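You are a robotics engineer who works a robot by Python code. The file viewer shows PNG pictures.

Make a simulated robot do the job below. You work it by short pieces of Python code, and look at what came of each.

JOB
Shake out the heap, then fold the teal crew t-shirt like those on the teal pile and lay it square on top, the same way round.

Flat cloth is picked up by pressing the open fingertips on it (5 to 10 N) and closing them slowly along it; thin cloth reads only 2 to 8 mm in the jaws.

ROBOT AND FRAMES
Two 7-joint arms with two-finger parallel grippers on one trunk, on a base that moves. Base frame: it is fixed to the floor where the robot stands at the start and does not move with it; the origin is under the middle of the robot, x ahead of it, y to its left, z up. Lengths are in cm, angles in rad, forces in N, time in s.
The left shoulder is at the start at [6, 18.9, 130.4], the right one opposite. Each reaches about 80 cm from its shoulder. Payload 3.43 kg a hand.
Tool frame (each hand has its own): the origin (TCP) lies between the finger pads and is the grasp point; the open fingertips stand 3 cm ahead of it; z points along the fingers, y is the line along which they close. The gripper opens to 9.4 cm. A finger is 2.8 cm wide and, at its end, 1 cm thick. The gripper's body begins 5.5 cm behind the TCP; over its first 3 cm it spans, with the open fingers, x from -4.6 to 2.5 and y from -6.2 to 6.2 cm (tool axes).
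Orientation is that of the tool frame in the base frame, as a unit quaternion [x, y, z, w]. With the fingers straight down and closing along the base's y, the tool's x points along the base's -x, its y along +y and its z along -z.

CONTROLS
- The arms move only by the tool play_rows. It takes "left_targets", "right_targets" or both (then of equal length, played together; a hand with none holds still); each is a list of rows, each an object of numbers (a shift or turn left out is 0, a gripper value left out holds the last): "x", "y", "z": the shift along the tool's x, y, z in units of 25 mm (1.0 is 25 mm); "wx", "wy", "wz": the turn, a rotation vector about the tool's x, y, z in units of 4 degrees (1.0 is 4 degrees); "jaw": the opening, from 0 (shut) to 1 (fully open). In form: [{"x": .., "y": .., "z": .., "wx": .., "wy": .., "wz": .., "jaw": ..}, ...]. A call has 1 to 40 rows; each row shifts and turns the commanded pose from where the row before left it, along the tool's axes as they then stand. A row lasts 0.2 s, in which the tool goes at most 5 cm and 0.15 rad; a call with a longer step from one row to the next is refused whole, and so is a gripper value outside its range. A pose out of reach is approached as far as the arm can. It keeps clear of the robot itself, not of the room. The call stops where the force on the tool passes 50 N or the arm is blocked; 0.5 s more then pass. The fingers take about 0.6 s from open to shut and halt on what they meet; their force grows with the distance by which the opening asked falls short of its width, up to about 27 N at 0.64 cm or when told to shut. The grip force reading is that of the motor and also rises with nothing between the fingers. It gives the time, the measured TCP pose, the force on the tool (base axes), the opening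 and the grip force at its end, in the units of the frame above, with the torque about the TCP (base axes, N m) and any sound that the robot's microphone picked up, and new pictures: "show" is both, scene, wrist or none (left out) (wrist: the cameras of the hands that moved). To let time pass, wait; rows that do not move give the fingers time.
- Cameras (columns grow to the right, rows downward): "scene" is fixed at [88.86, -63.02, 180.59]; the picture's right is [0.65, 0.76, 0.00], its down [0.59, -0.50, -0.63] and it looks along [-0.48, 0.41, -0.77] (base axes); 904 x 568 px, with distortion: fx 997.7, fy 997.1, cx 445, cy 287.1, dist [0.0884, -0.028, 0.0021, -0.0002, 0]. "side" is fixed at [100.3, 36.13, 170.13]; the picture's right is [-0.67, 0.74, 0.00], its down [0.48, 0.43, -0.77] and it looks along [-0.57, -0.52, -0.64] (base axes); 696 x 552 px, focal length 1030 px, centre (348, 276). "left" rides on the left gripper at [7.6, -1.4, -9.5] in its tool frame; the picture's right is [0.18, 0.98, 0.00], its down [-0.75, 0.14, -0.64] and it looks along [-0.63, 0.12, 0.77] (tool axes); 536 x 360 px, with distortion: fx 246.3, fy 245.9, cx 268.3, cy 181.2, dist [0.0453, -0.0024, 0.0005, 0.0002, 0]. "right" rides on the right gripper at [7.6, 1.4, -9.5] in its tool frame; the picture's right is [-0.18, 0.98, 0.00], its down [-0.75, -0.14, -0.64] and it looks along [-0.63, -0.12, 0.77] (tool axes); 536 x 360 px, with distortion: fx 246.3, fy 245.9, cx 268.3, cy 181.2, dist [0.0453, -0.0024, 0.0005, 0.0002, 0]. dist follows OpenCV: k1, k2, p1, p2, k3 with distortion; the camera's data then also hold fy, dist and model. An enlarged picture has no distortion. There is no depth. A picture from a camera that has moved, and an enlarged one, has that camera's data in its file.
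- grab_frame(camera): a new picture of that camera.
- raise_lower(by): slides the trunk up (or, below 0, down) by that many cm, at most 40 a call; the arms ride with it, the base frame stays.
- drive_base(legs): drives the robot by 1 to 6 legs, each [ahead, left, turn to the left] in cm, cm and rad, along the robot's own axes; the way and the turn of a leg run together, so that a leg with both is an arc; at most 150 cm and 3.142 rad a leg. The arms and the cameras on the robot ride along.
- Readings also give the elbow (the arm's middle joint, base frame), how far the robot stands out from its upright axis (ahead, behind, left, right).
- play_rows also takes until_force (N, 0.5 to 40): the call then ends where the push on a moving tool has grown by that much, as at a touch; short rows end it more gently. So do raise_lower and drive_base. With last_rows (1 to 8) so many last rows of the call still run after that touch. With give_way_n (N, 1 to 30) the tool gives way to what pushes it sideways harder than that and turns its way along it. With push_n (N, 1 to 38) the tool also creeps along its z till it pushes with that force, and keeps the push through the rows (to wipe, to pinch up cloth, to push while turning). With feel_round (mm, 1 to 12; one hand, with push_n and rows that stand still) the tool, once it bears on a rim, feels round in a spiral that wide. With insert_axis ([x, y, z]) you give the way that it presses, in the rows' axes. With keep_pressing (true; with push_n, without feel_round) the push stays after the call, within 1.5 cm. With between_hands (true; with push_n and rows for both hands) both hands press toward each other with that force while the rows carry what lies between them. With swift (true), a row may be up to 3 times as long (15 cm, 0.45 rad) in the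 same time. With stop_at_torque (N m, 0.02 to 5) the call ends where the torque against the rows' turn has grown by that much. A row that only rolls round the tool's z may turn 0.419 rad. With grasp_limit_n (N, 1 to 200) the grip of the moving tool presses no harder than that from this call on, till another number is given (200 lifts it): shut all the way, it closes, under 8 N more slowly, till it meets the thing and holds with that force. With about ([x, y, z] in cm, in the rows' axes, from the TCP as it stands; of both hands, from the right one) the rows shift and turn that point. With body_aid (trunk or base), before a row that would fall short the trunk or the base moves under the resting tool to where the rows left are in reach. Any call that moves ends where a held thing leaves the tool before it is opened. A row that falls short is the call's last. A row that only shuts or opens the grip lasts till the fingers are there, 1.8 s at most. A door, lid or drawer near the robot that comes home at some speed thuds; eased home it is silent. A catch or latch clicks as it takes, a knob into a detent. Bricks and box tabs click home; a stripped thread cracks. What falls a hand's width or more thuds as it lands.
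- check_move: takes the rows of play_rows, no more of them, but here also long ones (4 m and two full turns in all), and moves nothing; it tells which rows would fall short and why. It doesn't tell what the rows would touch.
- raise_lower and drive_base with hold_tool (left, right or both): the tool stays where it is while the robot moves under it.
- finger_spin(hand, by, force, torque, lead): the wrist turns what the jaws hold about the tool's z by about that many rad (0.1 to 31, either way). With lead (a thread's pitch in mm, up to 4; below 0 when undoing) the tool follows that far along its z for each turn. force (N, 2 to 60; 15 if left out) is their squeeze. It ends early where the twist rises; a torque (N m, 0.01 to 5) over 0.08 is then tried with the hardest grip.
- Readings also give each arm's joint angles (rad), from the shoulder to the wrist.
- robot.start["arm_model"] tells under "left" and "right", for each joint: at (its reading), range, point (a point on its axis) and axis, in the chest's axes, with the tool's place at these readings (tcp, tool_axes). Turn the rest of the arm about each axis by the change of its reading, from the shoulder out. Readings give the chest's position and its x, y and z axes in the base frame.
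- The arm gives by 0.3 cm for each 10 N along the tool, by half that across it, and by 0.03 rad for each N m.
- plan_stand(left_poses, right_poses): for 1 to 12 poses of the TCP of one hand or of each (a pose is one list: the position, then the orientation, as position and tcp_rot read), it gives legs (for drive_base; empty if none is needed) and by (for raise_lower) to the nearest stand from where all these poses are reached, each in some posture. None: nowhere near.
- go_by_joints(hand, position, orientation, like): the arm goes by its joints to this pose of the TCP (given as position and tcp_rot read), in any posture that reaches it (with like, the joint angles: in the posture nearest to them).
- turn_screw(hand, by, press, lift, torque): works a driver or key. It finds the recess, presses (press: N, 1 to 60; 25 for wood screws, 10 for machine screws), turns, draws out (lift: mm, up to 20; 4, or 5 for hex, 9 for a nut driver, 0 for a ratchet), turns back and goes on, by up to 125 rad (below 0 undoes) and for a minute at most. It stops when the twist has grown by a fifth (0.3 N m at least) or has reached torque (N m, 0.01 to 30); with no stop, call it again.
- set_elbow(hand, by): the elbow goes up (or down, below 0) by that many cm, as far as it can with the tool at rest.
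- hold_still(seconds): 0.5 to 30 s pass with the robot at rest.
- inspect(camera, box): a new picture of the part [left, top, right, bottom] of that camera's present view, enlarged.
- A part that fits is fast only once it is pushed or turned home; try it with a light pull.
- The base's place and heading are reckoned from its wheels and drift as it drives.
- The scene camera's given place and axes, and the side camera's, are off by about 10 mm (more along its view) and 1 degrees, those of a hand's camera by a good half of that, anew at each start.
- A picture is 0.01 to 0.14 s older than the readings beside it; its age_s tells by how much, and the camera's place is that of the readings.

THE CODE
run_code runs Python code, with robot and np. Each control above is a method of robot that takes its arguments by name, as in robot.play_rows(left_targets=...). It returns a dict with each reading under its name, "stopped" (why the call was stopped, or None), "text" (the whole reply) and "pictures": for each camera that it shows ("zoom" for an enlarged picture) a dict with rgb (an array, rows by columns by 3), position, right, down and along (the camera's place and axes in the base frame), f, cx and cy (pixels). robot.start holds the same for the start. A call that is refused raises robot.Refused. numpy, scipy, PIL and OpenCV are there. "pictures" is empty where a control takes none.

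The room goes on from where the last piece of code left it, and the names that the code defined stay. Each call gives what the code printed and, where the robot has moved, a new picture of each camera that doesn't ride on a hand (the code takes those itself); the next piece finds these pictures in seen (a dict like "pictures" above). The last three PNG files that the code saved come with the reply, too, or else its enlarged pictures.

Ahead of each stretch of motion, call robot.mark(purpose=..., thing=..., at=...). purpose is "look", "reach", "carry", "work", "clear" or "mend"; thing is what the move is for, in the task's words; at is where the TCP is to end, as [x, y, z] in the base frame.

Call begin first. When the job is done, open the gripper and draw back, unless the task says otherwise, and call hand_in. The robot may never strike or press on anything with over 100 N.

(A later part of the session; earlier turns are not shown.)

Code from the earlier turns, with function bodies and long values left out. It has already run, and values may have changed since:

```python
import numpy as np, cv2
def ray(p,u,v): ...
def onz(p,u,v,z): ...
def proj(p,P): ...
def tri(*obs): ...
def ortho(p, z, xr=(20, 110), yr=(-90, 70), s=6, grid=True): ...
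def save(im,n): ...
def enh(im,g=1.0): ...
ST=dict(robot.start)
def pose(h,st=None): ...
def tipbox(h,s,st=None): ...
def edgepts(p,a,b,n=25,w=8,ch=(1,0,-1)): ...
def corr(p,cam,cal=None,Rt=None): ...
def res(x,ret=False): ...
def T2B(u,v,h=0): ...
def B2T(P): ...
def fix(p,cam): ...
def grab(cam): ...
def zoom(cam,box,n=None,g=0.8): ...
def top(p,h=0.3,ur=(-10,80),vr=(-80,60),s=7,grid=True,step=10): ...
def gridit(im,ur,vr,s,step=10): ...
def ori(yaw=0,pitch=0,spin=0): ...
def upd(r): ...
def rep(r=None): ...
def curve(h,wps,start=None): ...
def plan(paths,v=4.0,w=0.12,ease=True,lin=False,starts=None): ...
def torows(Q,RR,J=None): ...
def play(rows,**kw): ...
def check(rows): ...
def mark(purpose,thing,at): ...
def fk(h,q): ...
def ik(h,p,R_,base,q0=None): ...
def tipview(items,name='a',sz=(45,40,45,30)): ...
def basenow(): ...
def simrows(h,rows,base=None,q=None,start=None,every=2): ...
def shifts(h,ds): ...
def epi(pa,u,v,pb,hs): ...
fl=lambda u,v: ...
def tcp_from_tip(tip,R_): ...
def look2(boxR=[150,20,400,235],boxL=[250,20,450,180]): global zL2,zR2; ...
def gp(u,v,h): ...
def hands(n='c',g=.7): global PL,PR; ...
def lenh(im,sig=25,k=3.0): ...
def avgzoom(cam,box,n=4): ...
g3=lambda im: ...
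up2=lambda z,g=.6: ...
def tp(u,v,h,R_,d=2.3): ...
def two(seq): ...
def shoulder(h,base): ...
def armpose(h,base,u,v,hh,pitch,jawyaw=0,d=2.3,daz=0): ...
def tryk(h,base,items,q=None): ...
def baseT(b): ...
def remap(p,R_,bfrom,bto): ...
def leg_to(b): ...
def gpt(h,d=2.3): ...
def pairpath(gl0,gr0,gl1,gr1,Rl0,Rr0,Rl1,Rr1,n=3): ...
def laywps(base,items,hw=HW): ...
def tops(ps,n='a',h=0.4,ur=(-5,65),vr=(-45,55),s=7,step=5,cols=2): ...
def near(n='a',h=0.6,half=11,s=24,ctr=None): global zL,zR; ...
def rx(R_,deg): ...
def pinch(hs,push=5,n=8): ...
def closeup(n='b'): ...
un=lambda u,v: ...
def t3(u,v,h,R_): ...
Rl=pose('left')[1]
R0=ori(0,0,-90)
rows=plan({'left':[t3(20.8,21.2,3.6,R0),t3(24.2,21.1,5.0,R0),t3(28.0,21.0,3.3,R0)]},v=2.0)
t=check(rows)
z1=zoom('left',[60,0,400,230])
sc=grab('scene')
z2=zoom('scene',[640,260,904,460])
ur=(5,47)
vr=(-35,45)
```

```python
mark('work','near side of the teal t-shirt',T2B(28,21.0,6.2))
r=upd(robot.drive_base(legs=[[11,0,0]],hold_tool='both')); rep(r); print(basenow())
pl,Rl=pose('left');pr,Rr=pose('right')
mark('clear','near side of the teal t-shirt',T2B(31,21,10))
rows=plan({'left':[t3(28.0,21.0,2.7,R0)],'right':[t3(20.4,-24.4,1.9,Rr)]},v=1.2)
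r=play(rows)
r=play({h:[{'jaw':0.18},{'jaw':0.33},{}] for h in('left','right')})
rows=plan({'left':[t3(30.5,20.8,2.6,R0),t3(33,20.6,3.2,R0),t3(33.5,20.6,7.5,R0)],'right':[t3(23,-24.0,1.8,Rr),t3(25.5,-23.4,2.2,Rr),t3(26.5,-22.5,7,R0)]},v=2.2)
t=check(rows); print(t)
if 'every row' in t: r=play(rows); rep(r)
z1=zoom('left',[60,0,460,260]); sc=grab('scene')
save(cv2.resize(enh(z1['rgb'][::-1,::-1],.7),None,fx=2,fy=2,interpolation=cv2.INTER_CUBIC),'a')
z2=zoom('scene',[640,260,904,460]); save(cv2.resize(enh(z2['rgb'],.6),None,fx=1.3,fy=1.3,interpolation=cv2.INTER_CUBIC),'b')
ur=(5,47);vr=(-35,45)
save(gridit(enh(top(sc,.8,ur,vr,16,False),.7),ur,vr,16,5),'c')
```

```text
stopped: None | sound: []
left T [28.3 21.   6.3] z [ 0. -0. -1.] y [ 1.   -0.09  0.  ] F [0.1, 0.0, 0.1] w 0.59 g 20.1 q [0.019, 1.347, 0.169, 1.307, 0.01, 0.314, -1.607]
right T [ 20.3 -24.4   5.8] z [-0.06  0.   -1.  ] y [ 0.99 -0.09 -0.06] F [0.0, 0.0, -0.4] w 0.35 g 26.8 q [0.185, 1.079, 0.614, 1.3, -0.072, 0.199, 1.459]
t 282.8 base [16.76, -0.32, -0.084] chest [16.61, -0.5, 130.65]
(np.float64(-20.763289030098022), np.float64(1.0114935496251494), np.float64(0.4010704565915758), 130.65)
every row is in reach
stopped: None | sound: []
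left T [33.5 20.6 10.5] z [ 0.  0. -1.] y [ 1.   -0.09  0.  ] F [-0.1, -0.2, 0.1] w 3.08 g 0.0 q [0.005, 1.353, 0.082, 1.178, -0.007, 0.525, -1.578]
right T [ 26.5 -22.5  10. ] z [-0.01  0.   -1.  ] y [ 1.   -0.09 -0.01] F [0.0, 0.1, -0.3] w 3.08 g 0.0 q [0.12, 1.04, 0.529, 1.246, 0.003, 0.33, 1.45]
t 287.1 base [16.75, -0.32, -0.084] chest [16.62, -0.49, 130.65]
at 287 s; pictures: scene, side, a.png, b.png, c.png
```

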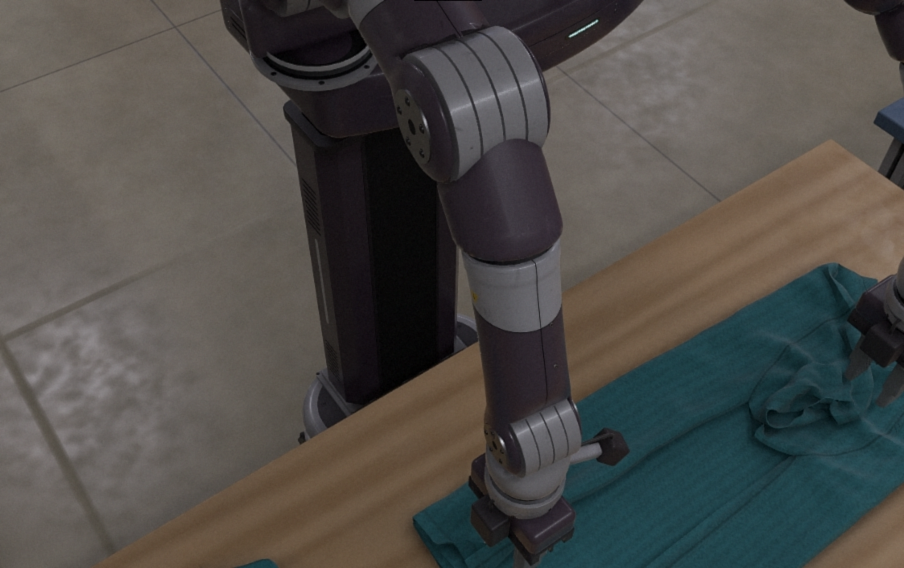

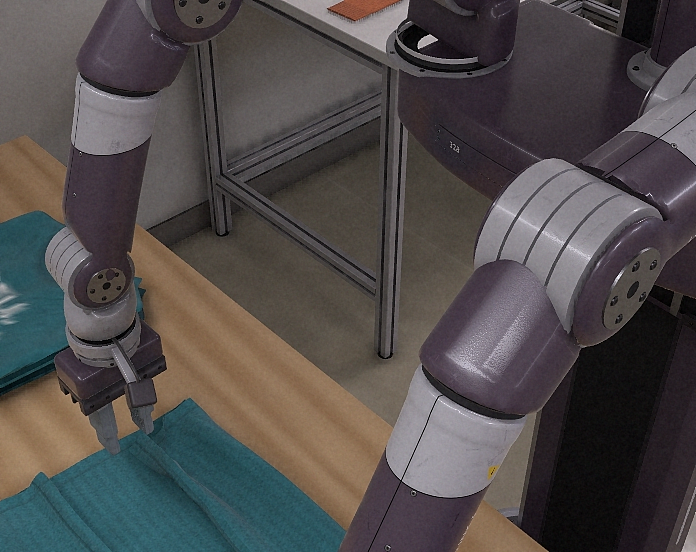

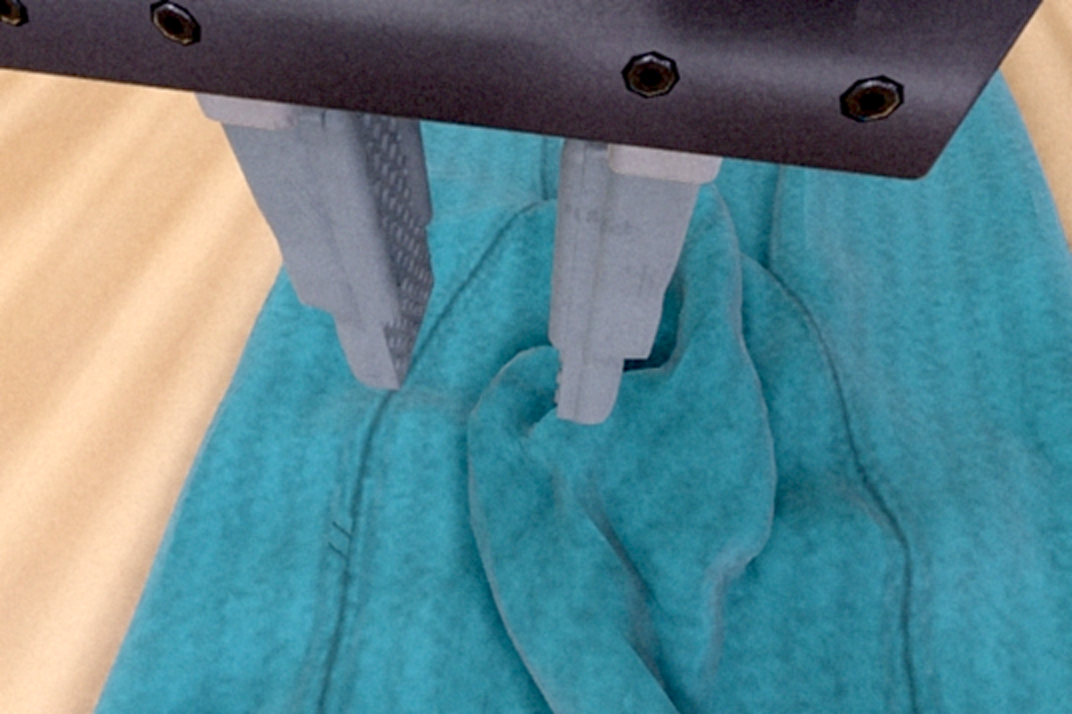

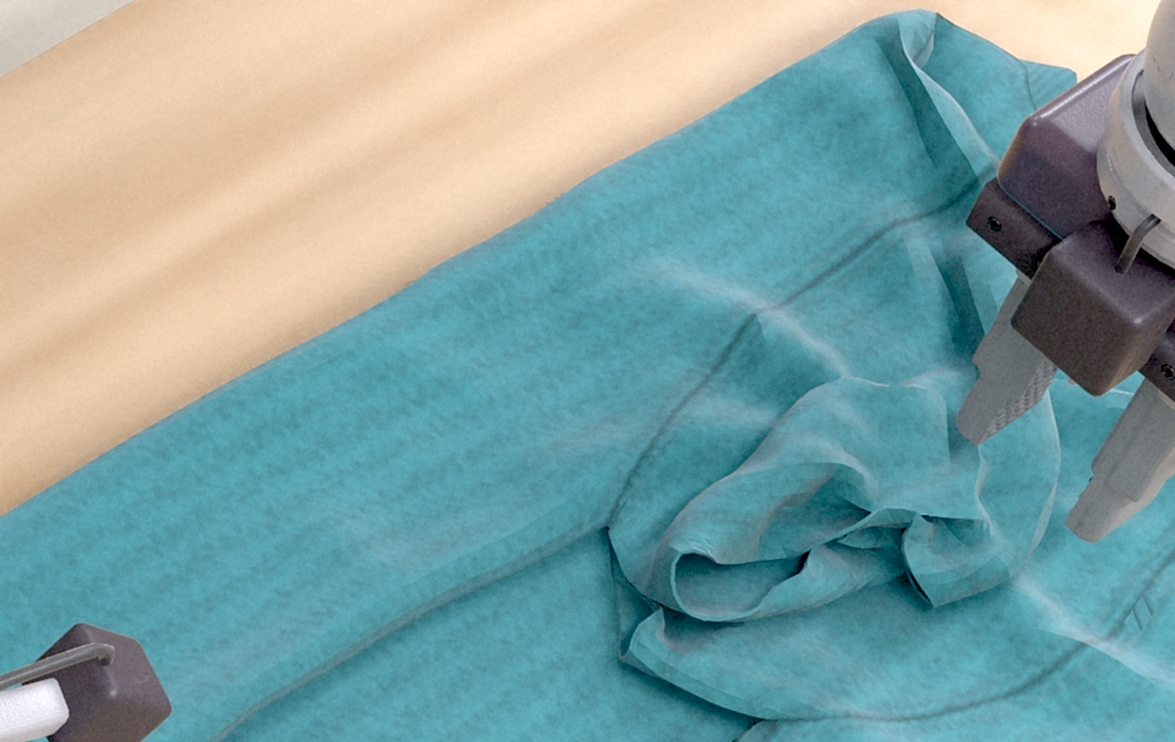

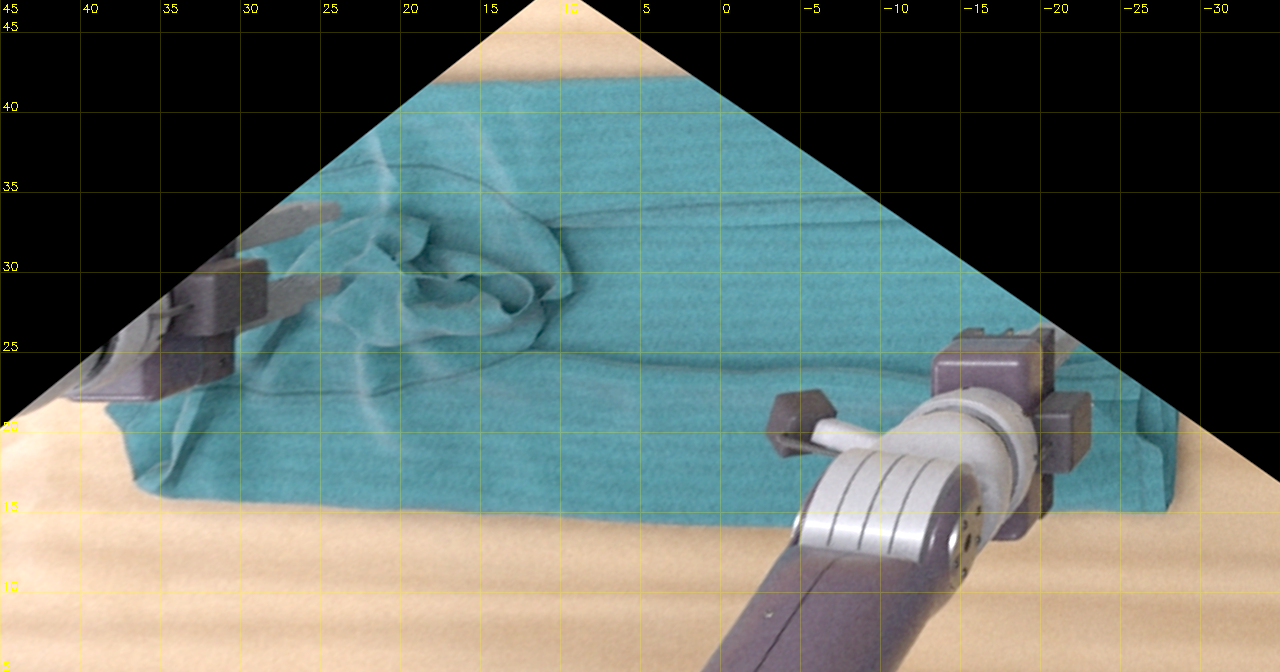

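```python
ur=(18,40);vr=(6,34)
z2=zoom('scene',[720,320,904,470])
save(np.hstack([gridit(enh(top(z,2.3,ur,vr,26,False),.7),ur,vr,26,2) for z in (z1,z2)]),'a')
save(cv2.resize(enh(z2['rgb'],.6),None,fx=1.3,fy=1.3,interpolation=cv2.INTER_CUBIC),'b')
print({k:v for k,v in ST.items() if 'stand' in k or 'out' in k})
```

```text
{'stands out': [59.0, 26.0, 30.0, 29.0], "left joints allow a turn about the tool's z of": [1.396, -4.538], "right joints allow a turn about the tool's z of": [1.396, -4.363]}
at 287 s; pictures: a.png, b.png
```

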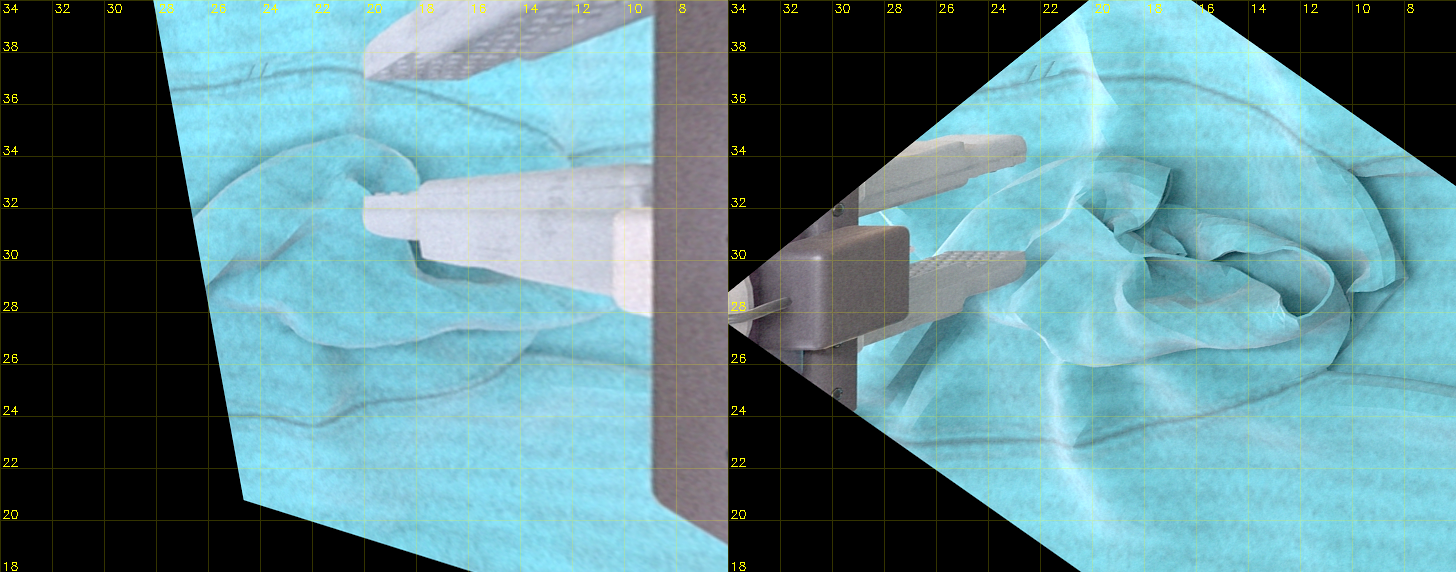

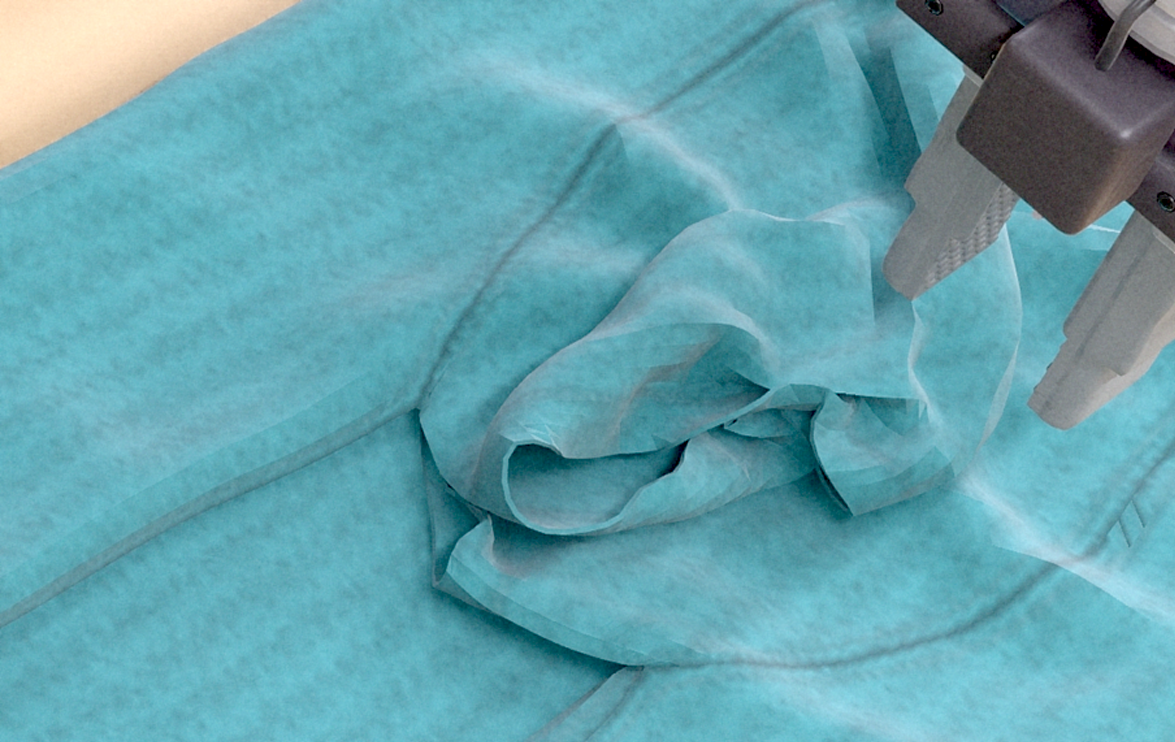

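```python
Ra=ori(0,0,-100)
rows=plan({'left':[t3(27,20.3,6.3,ori(0,0,-95))+(0.15,),t3(24.3,20.2,4.0,Ra)+(0.0,),t3(24.4,20.1,2.1,Ra)+(0.0,)]},v=3.0)
t=check(rows); print(t)
if 'every row' in t:
    mark('reach','near sleeve of the teal t-shirt',T2B(24.4,20.1,5.1)); r=play(rows); rep(r)
    mark('work','near sleeve of the teal t-shirt',T2B(38,16,10))
    rows=plan({'left':[t3(29,19.1,2.05,Ra),t3(33.5,17.8,2.0,Ra),t3(37.0,16.8,2.3,Ra),t3(38.5,16.3,4.0,Ra),t3(38,15.5,8,Ra)]},v=2.2)
    t=check(rows); print(t)
    if 'every row' in t: r=play(rows); rep(r)
z1=zoom('left',[60,0,460,260]); sc=grab('scene')
save(cv2.resize(enh(z1['rgb'][::-1,::-1],.7),None,fx=2,fy=2,interpolation=cv2.INTER_CUBIC),'a')
z2=zoom('scene',[700,260,904,480]); save(cv2.resize(enh(z2['rgb'],.6),None,fx=1.3,fy=1.3,interpolation=cv2.INTER_CUBIC),'b')
ur=(5,47);vr=(-35,45)
save(gridit(enh(top(sc,.8,ur,vr,16,False),.7),ur,vr,16,5),'c')
```

```text
every row is in reach
stopped: None | sound: []
left T [24.4 20.1  5. ] z [ 0.  0. -1.] y [ 0.96 -0.26  0.  ] F [0.0, 0.0, 0.1] w 0.0 g 21.2 q [-0.003, 1.29, 0.269, 1.408, -0.005, 0.169, -1.744]
right T [ 26.5 -22.5  10. ] z [-0. -0. -1.] y [ 1.   -0.09  0.  ] F [-0.1, -0.2, -0.5] w 3.08 g 0.1 q [0.117, 1.038, 0.532, 1.248, -0.01, 0.319, 1.464]
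t 288.6 base [16.75, -0.32, -0.084] chest [16.61, -0.49, 130.65]
every row is in reach
stopped: None | sound: []
left T [38.  15.5 11. ] z [ 0.01 -0.   -1.  ] y [ 0.96 -0.26  0.01] F [-0.1, 0.0, 0.0] w 0.0 g 20.7 q [-0.089, 1.525, -0.023, 0.881, 0.002, 0.75, -1.663]
right T [ 26.5 -22.5  10. ] z [-0. -0. -1.] y [ 1.   -0.09  0.  ] F [-0.1, -0.1, -0.5] w 3.08 g 0.1 q [0.119, 1.037, 0.532, 1.25, -0.01, 0.319, 1.464]
t 291.3 base [16.75, -0.32, -0.084] chest [16.62, -0.52, 130.65]
at 291 s; pictures: scene, side, a.png, b.png, c.png
```

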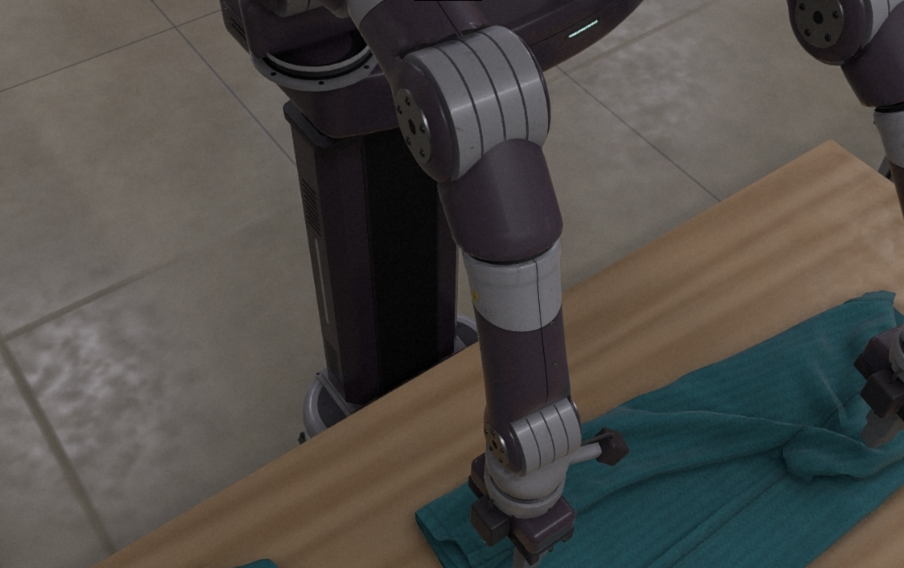

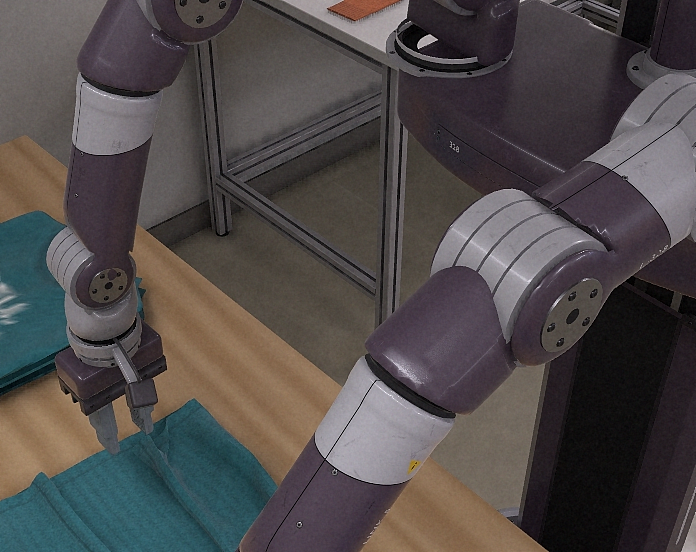

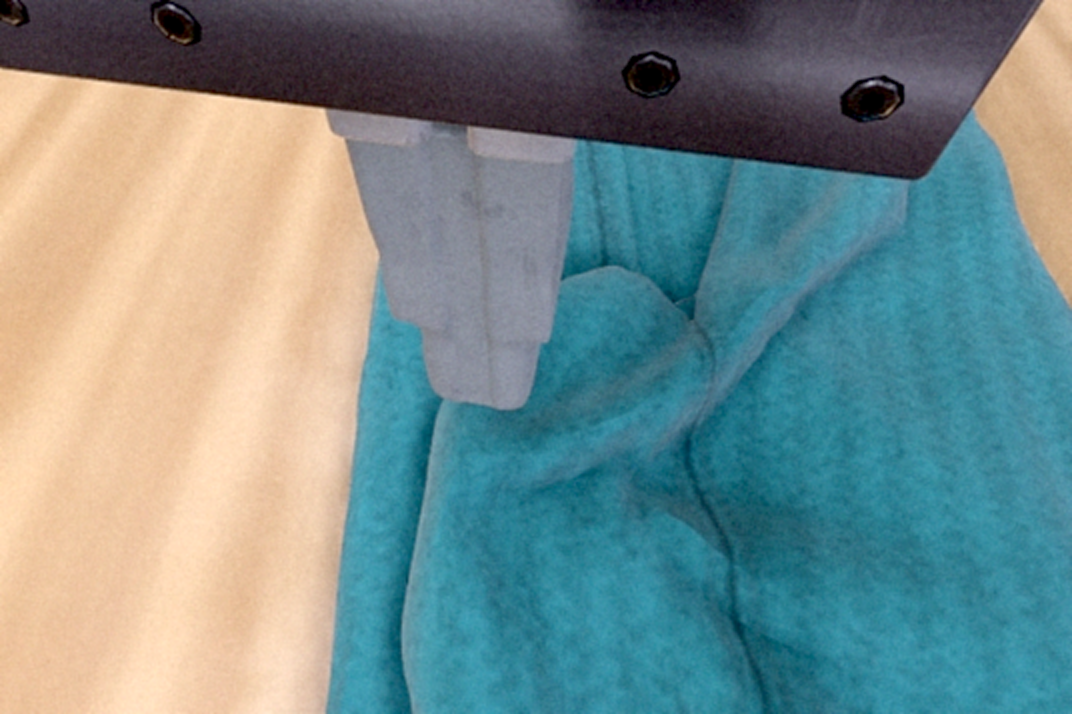

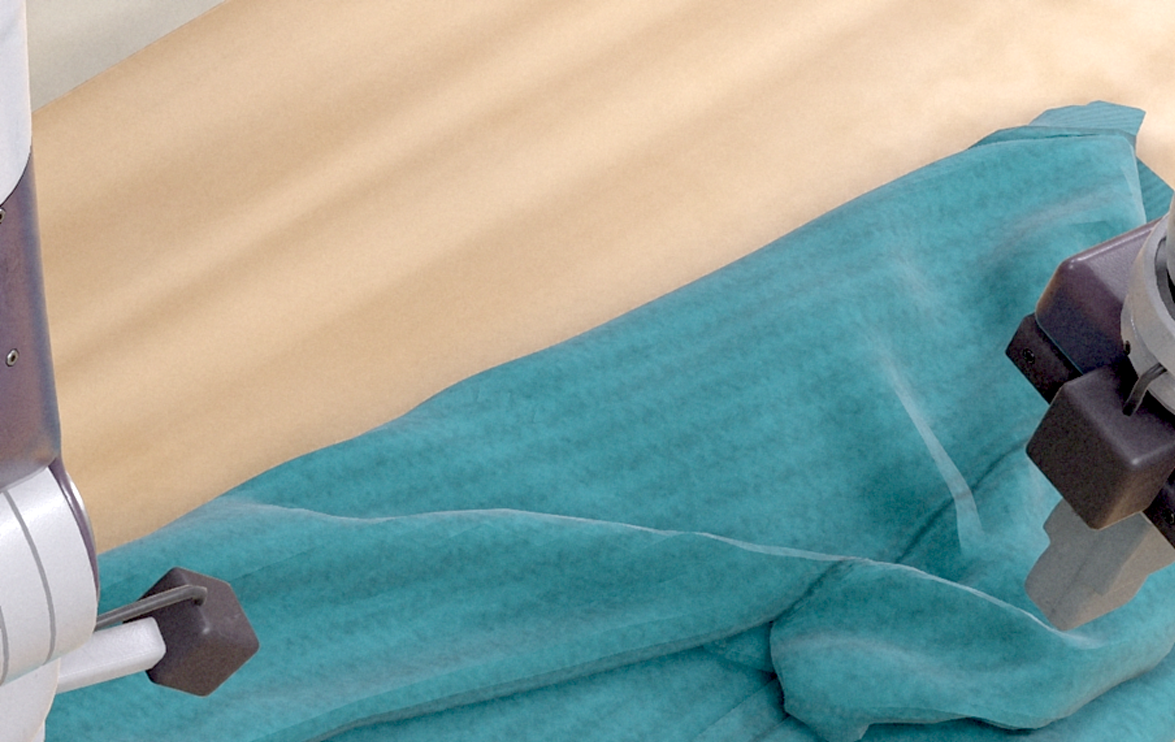

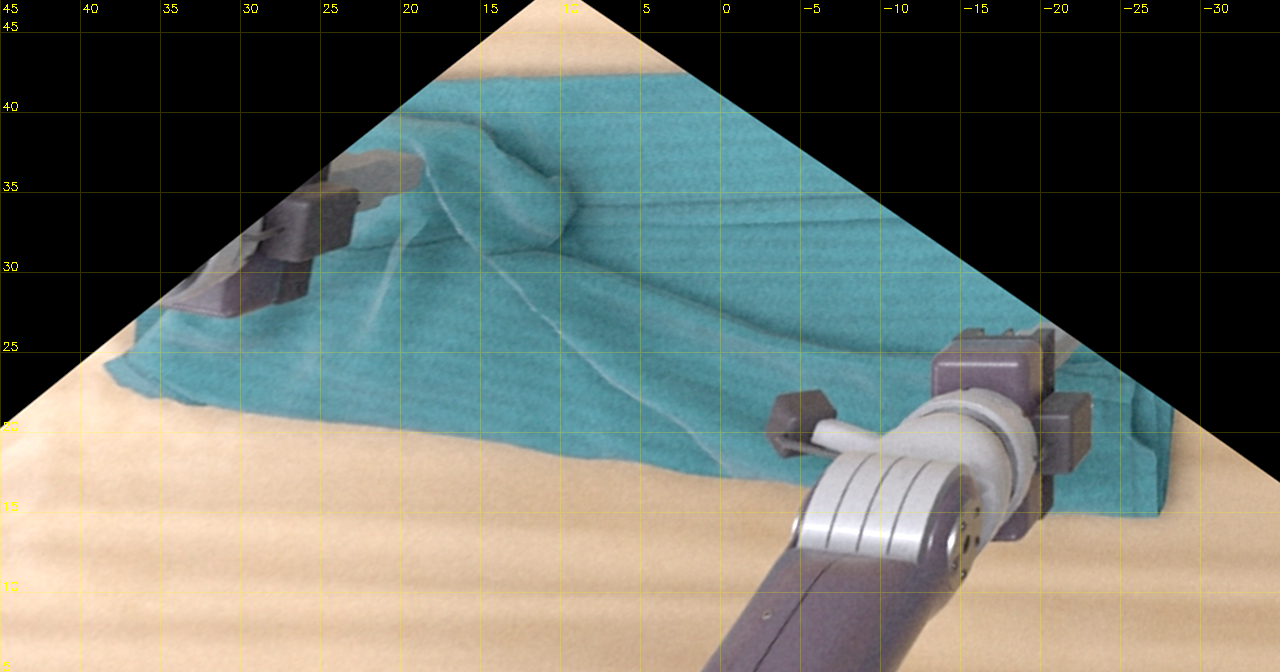

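```python
z2=zoom('scene',[770,390,904,500]); save(cv2.resize(enh(z2['rgb'],.6),None,fx=1.3,fy=1.3,interpolation=cv2.INTER_CUBIC),'b')
PL=grab('left'); PR=grab('right')
save(cv2.resize(np.vstack([enh(PL['rgb'][::-1,::-1],.7),enh(PR['rgb'][::-1,::-1],.7)]),None,fx=1.6,fy=1.6,interpolation=cv2.INTER_CUBIC),'c')
ur=(24,46);vr=(4,30)
save(np.hstack([gridit(enh(top(z,2.0,ur,vr,26,False),.7),ur,vr,26,2) for z in (z1,z2)]),'a')
```

```text
at 291 s; pictures: b.png, c.png, a.png
```

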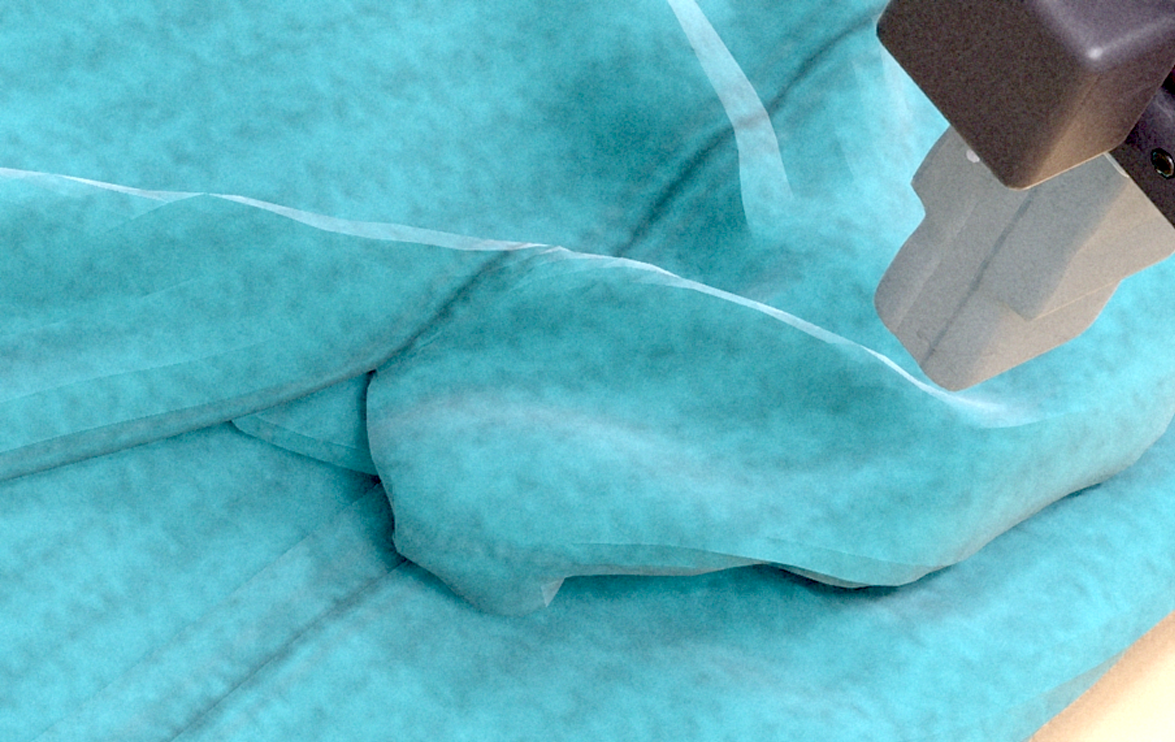

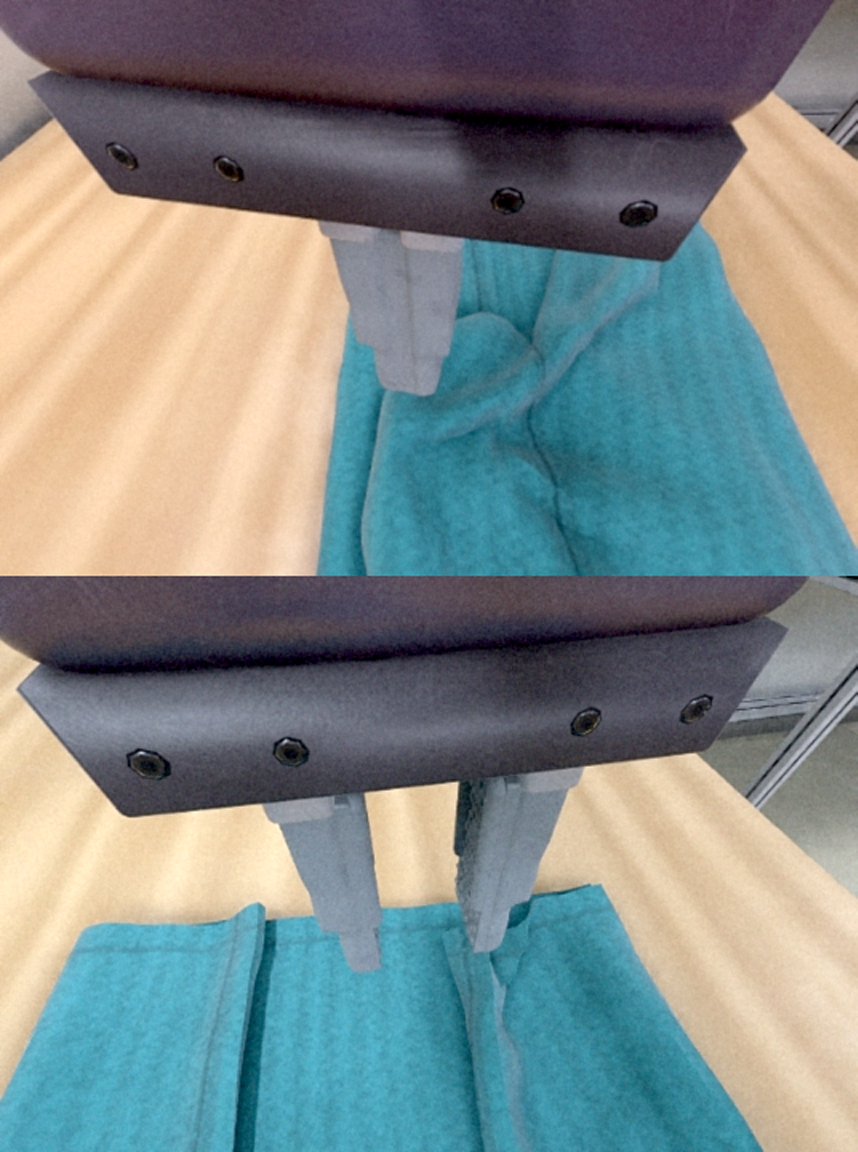

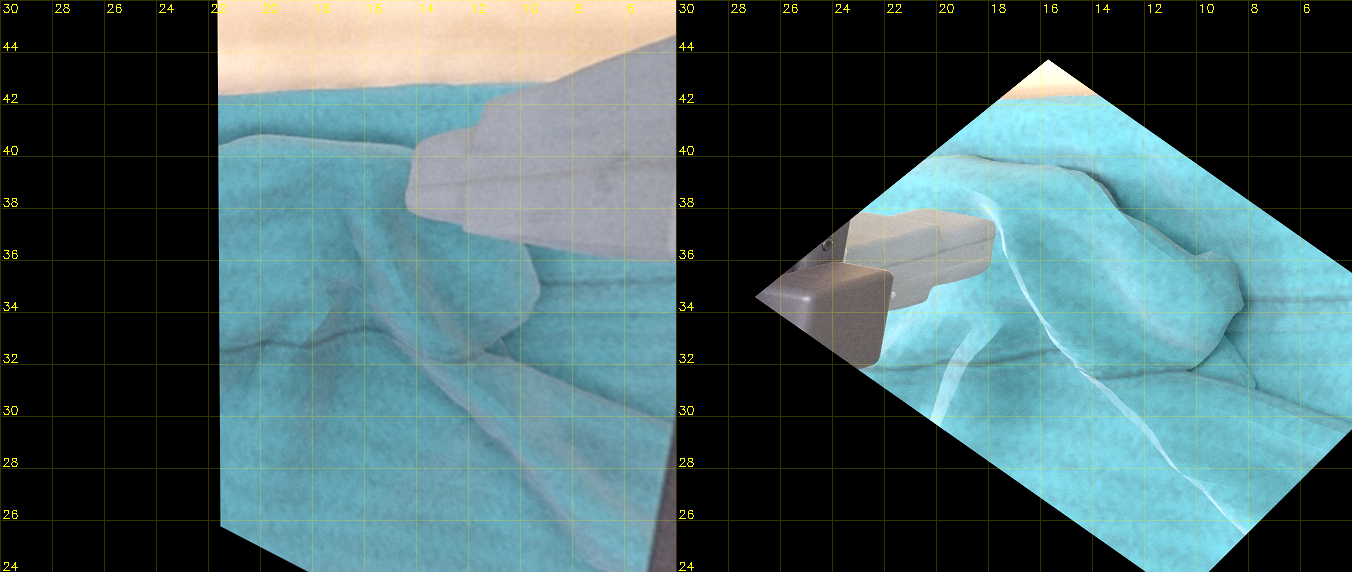

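```python
R0=ori(0,0,-90)
rows=plan({'left':[t3(38.8,20.5,5.5,ori(0,0,-93))+(0.45,),t3(39.0,21.3,3.4,R0)+(0.52,),t3(39.0,21.3,1.5,R0)+(0.52,)]},v=2.2)
t=check(rows); print(t)
if 'every row' in t:
    mark('mend','near sleeve of the teal t-shirt',T2B(39,21.3,4.5)); r=play(rows); rep(r)
z1=zoom('left',[90,0,400,210])
save(cv2.resize(enh(z1['rgb'][::-1,::-1],.7),None,fx=2,fy=2,interpolation=cv2.INTER_CUBIC),'a')
sc=grab('scene'); ur=(5,47);vr=(-35,45)
save(gridit(enh(top(sc,.8,ur,vr,16,False),.7),ur,vr,16,5),'c')
```

```text
left hand would fall short: row 6 (row 6: joint 6 at its end (1 is at the shoulder); short by 0.9 cm and 0.0 rad; the last pose is in reach with the trunk moved by -15.0 cm; with body_aid the robot looks for a place from which the rows are in reach)
at 291 s; pictures: scene, side, a.png, c.png
```

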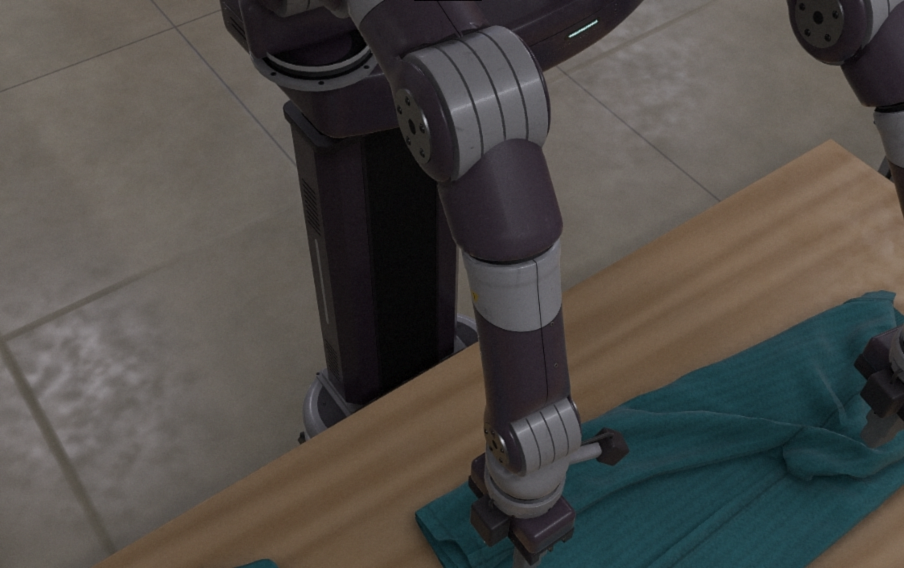

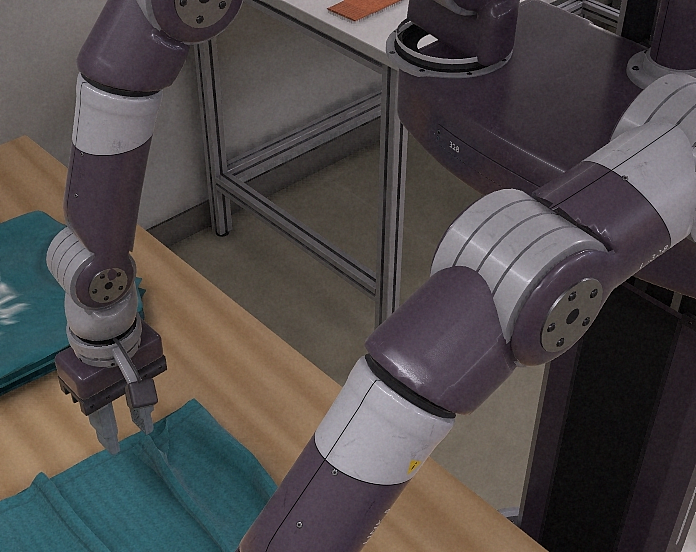

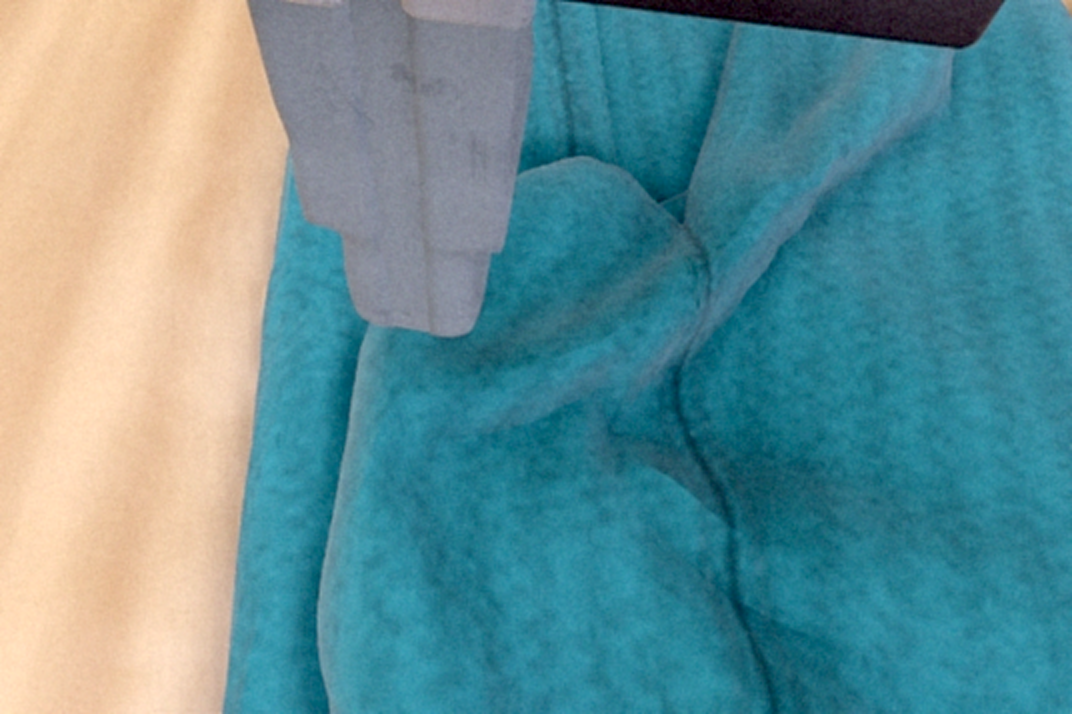

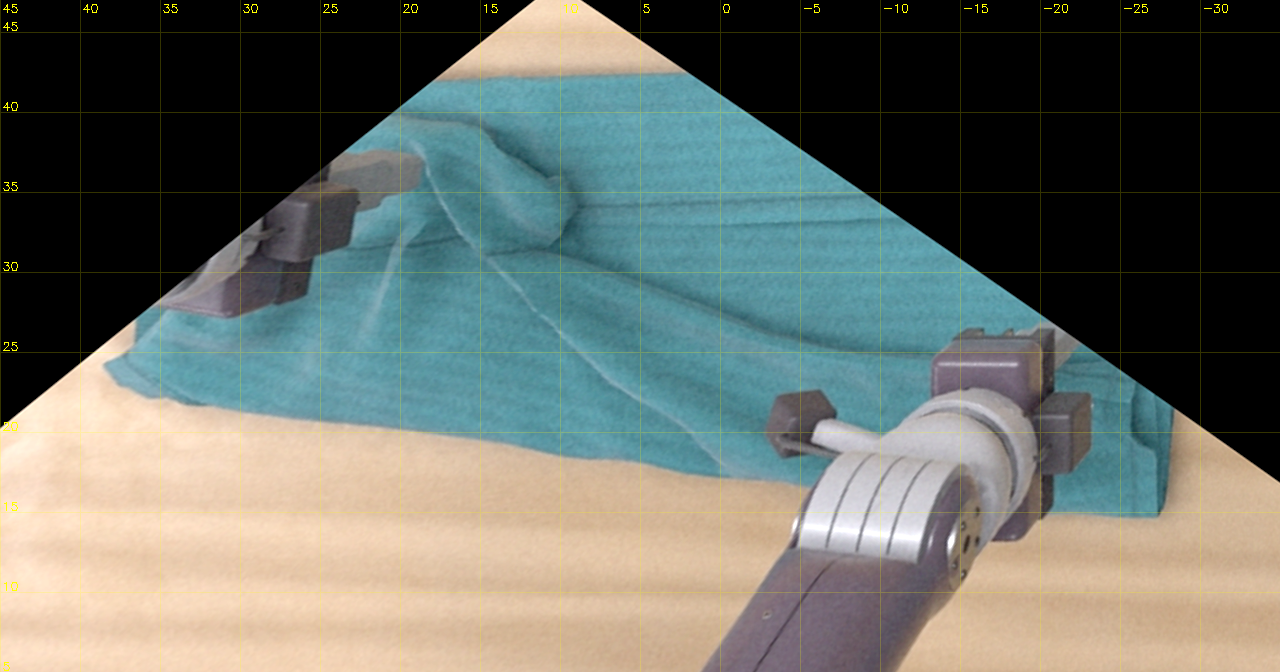

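```python
R3=ori(0,3.5,-90)
rows=plan({'left':[t3(38.8,20.5,5.5,ori(0,2,-93))+(0.45,),t3(39.0,21.3,3.4,R3)+(0.52,),t3(39.0,21.3,1.5,R3)+(0.52,)]},v=2.2)
t=check(rows); print(t)
if 'every row' in t:
    mark('mend','near sleeve of the teal t-shirt',T2B(39,21.3,4.5)); r=play(rows); rep(r)
    z1=zoom('left',[90,0,400,210])
    save(cv2.resize(enh(z1['rgb'][::-1,::-1],.7),None,fx=2,fy=2,interpolation=cv2.INTER_CUBIC),'a')
    sc=grab('scene'); ur=(5,47);vr=(-35,45)
    save(gridit(enh(top(sc,.8,ur,vr,16,False),.7),ur,vr,16,5),'c')
```

```text
every row is in reach
stopped: None | sound: []
left T [38.8 21.3  4.5] z [ 0.05 -0.01 -1.  ] y [ 0.99 -0.09  0.05] F [-0.4, 0.1, 0.5] w 4.72 g 0.2 q [0.021, 1.796, -0.077, 0.609, 0.002, 0.757, -1.599]
right T [ 26.5 -22.5  10. ] z [-0. -0. -1.] y [ 1.   -0.09  0.  ] F [-0.1, -0.3, -0.5] w 3.08 g 0.1 q [0.119, 1.037, 0.532, 1.25, -0.01, 0.319, 1.464]
t 293.1 base [16.75, -0.32, -0.084] chest [16.61, -0.5, 130.65]
at 293 s; pictures: scene, side, a.png, c.png
```

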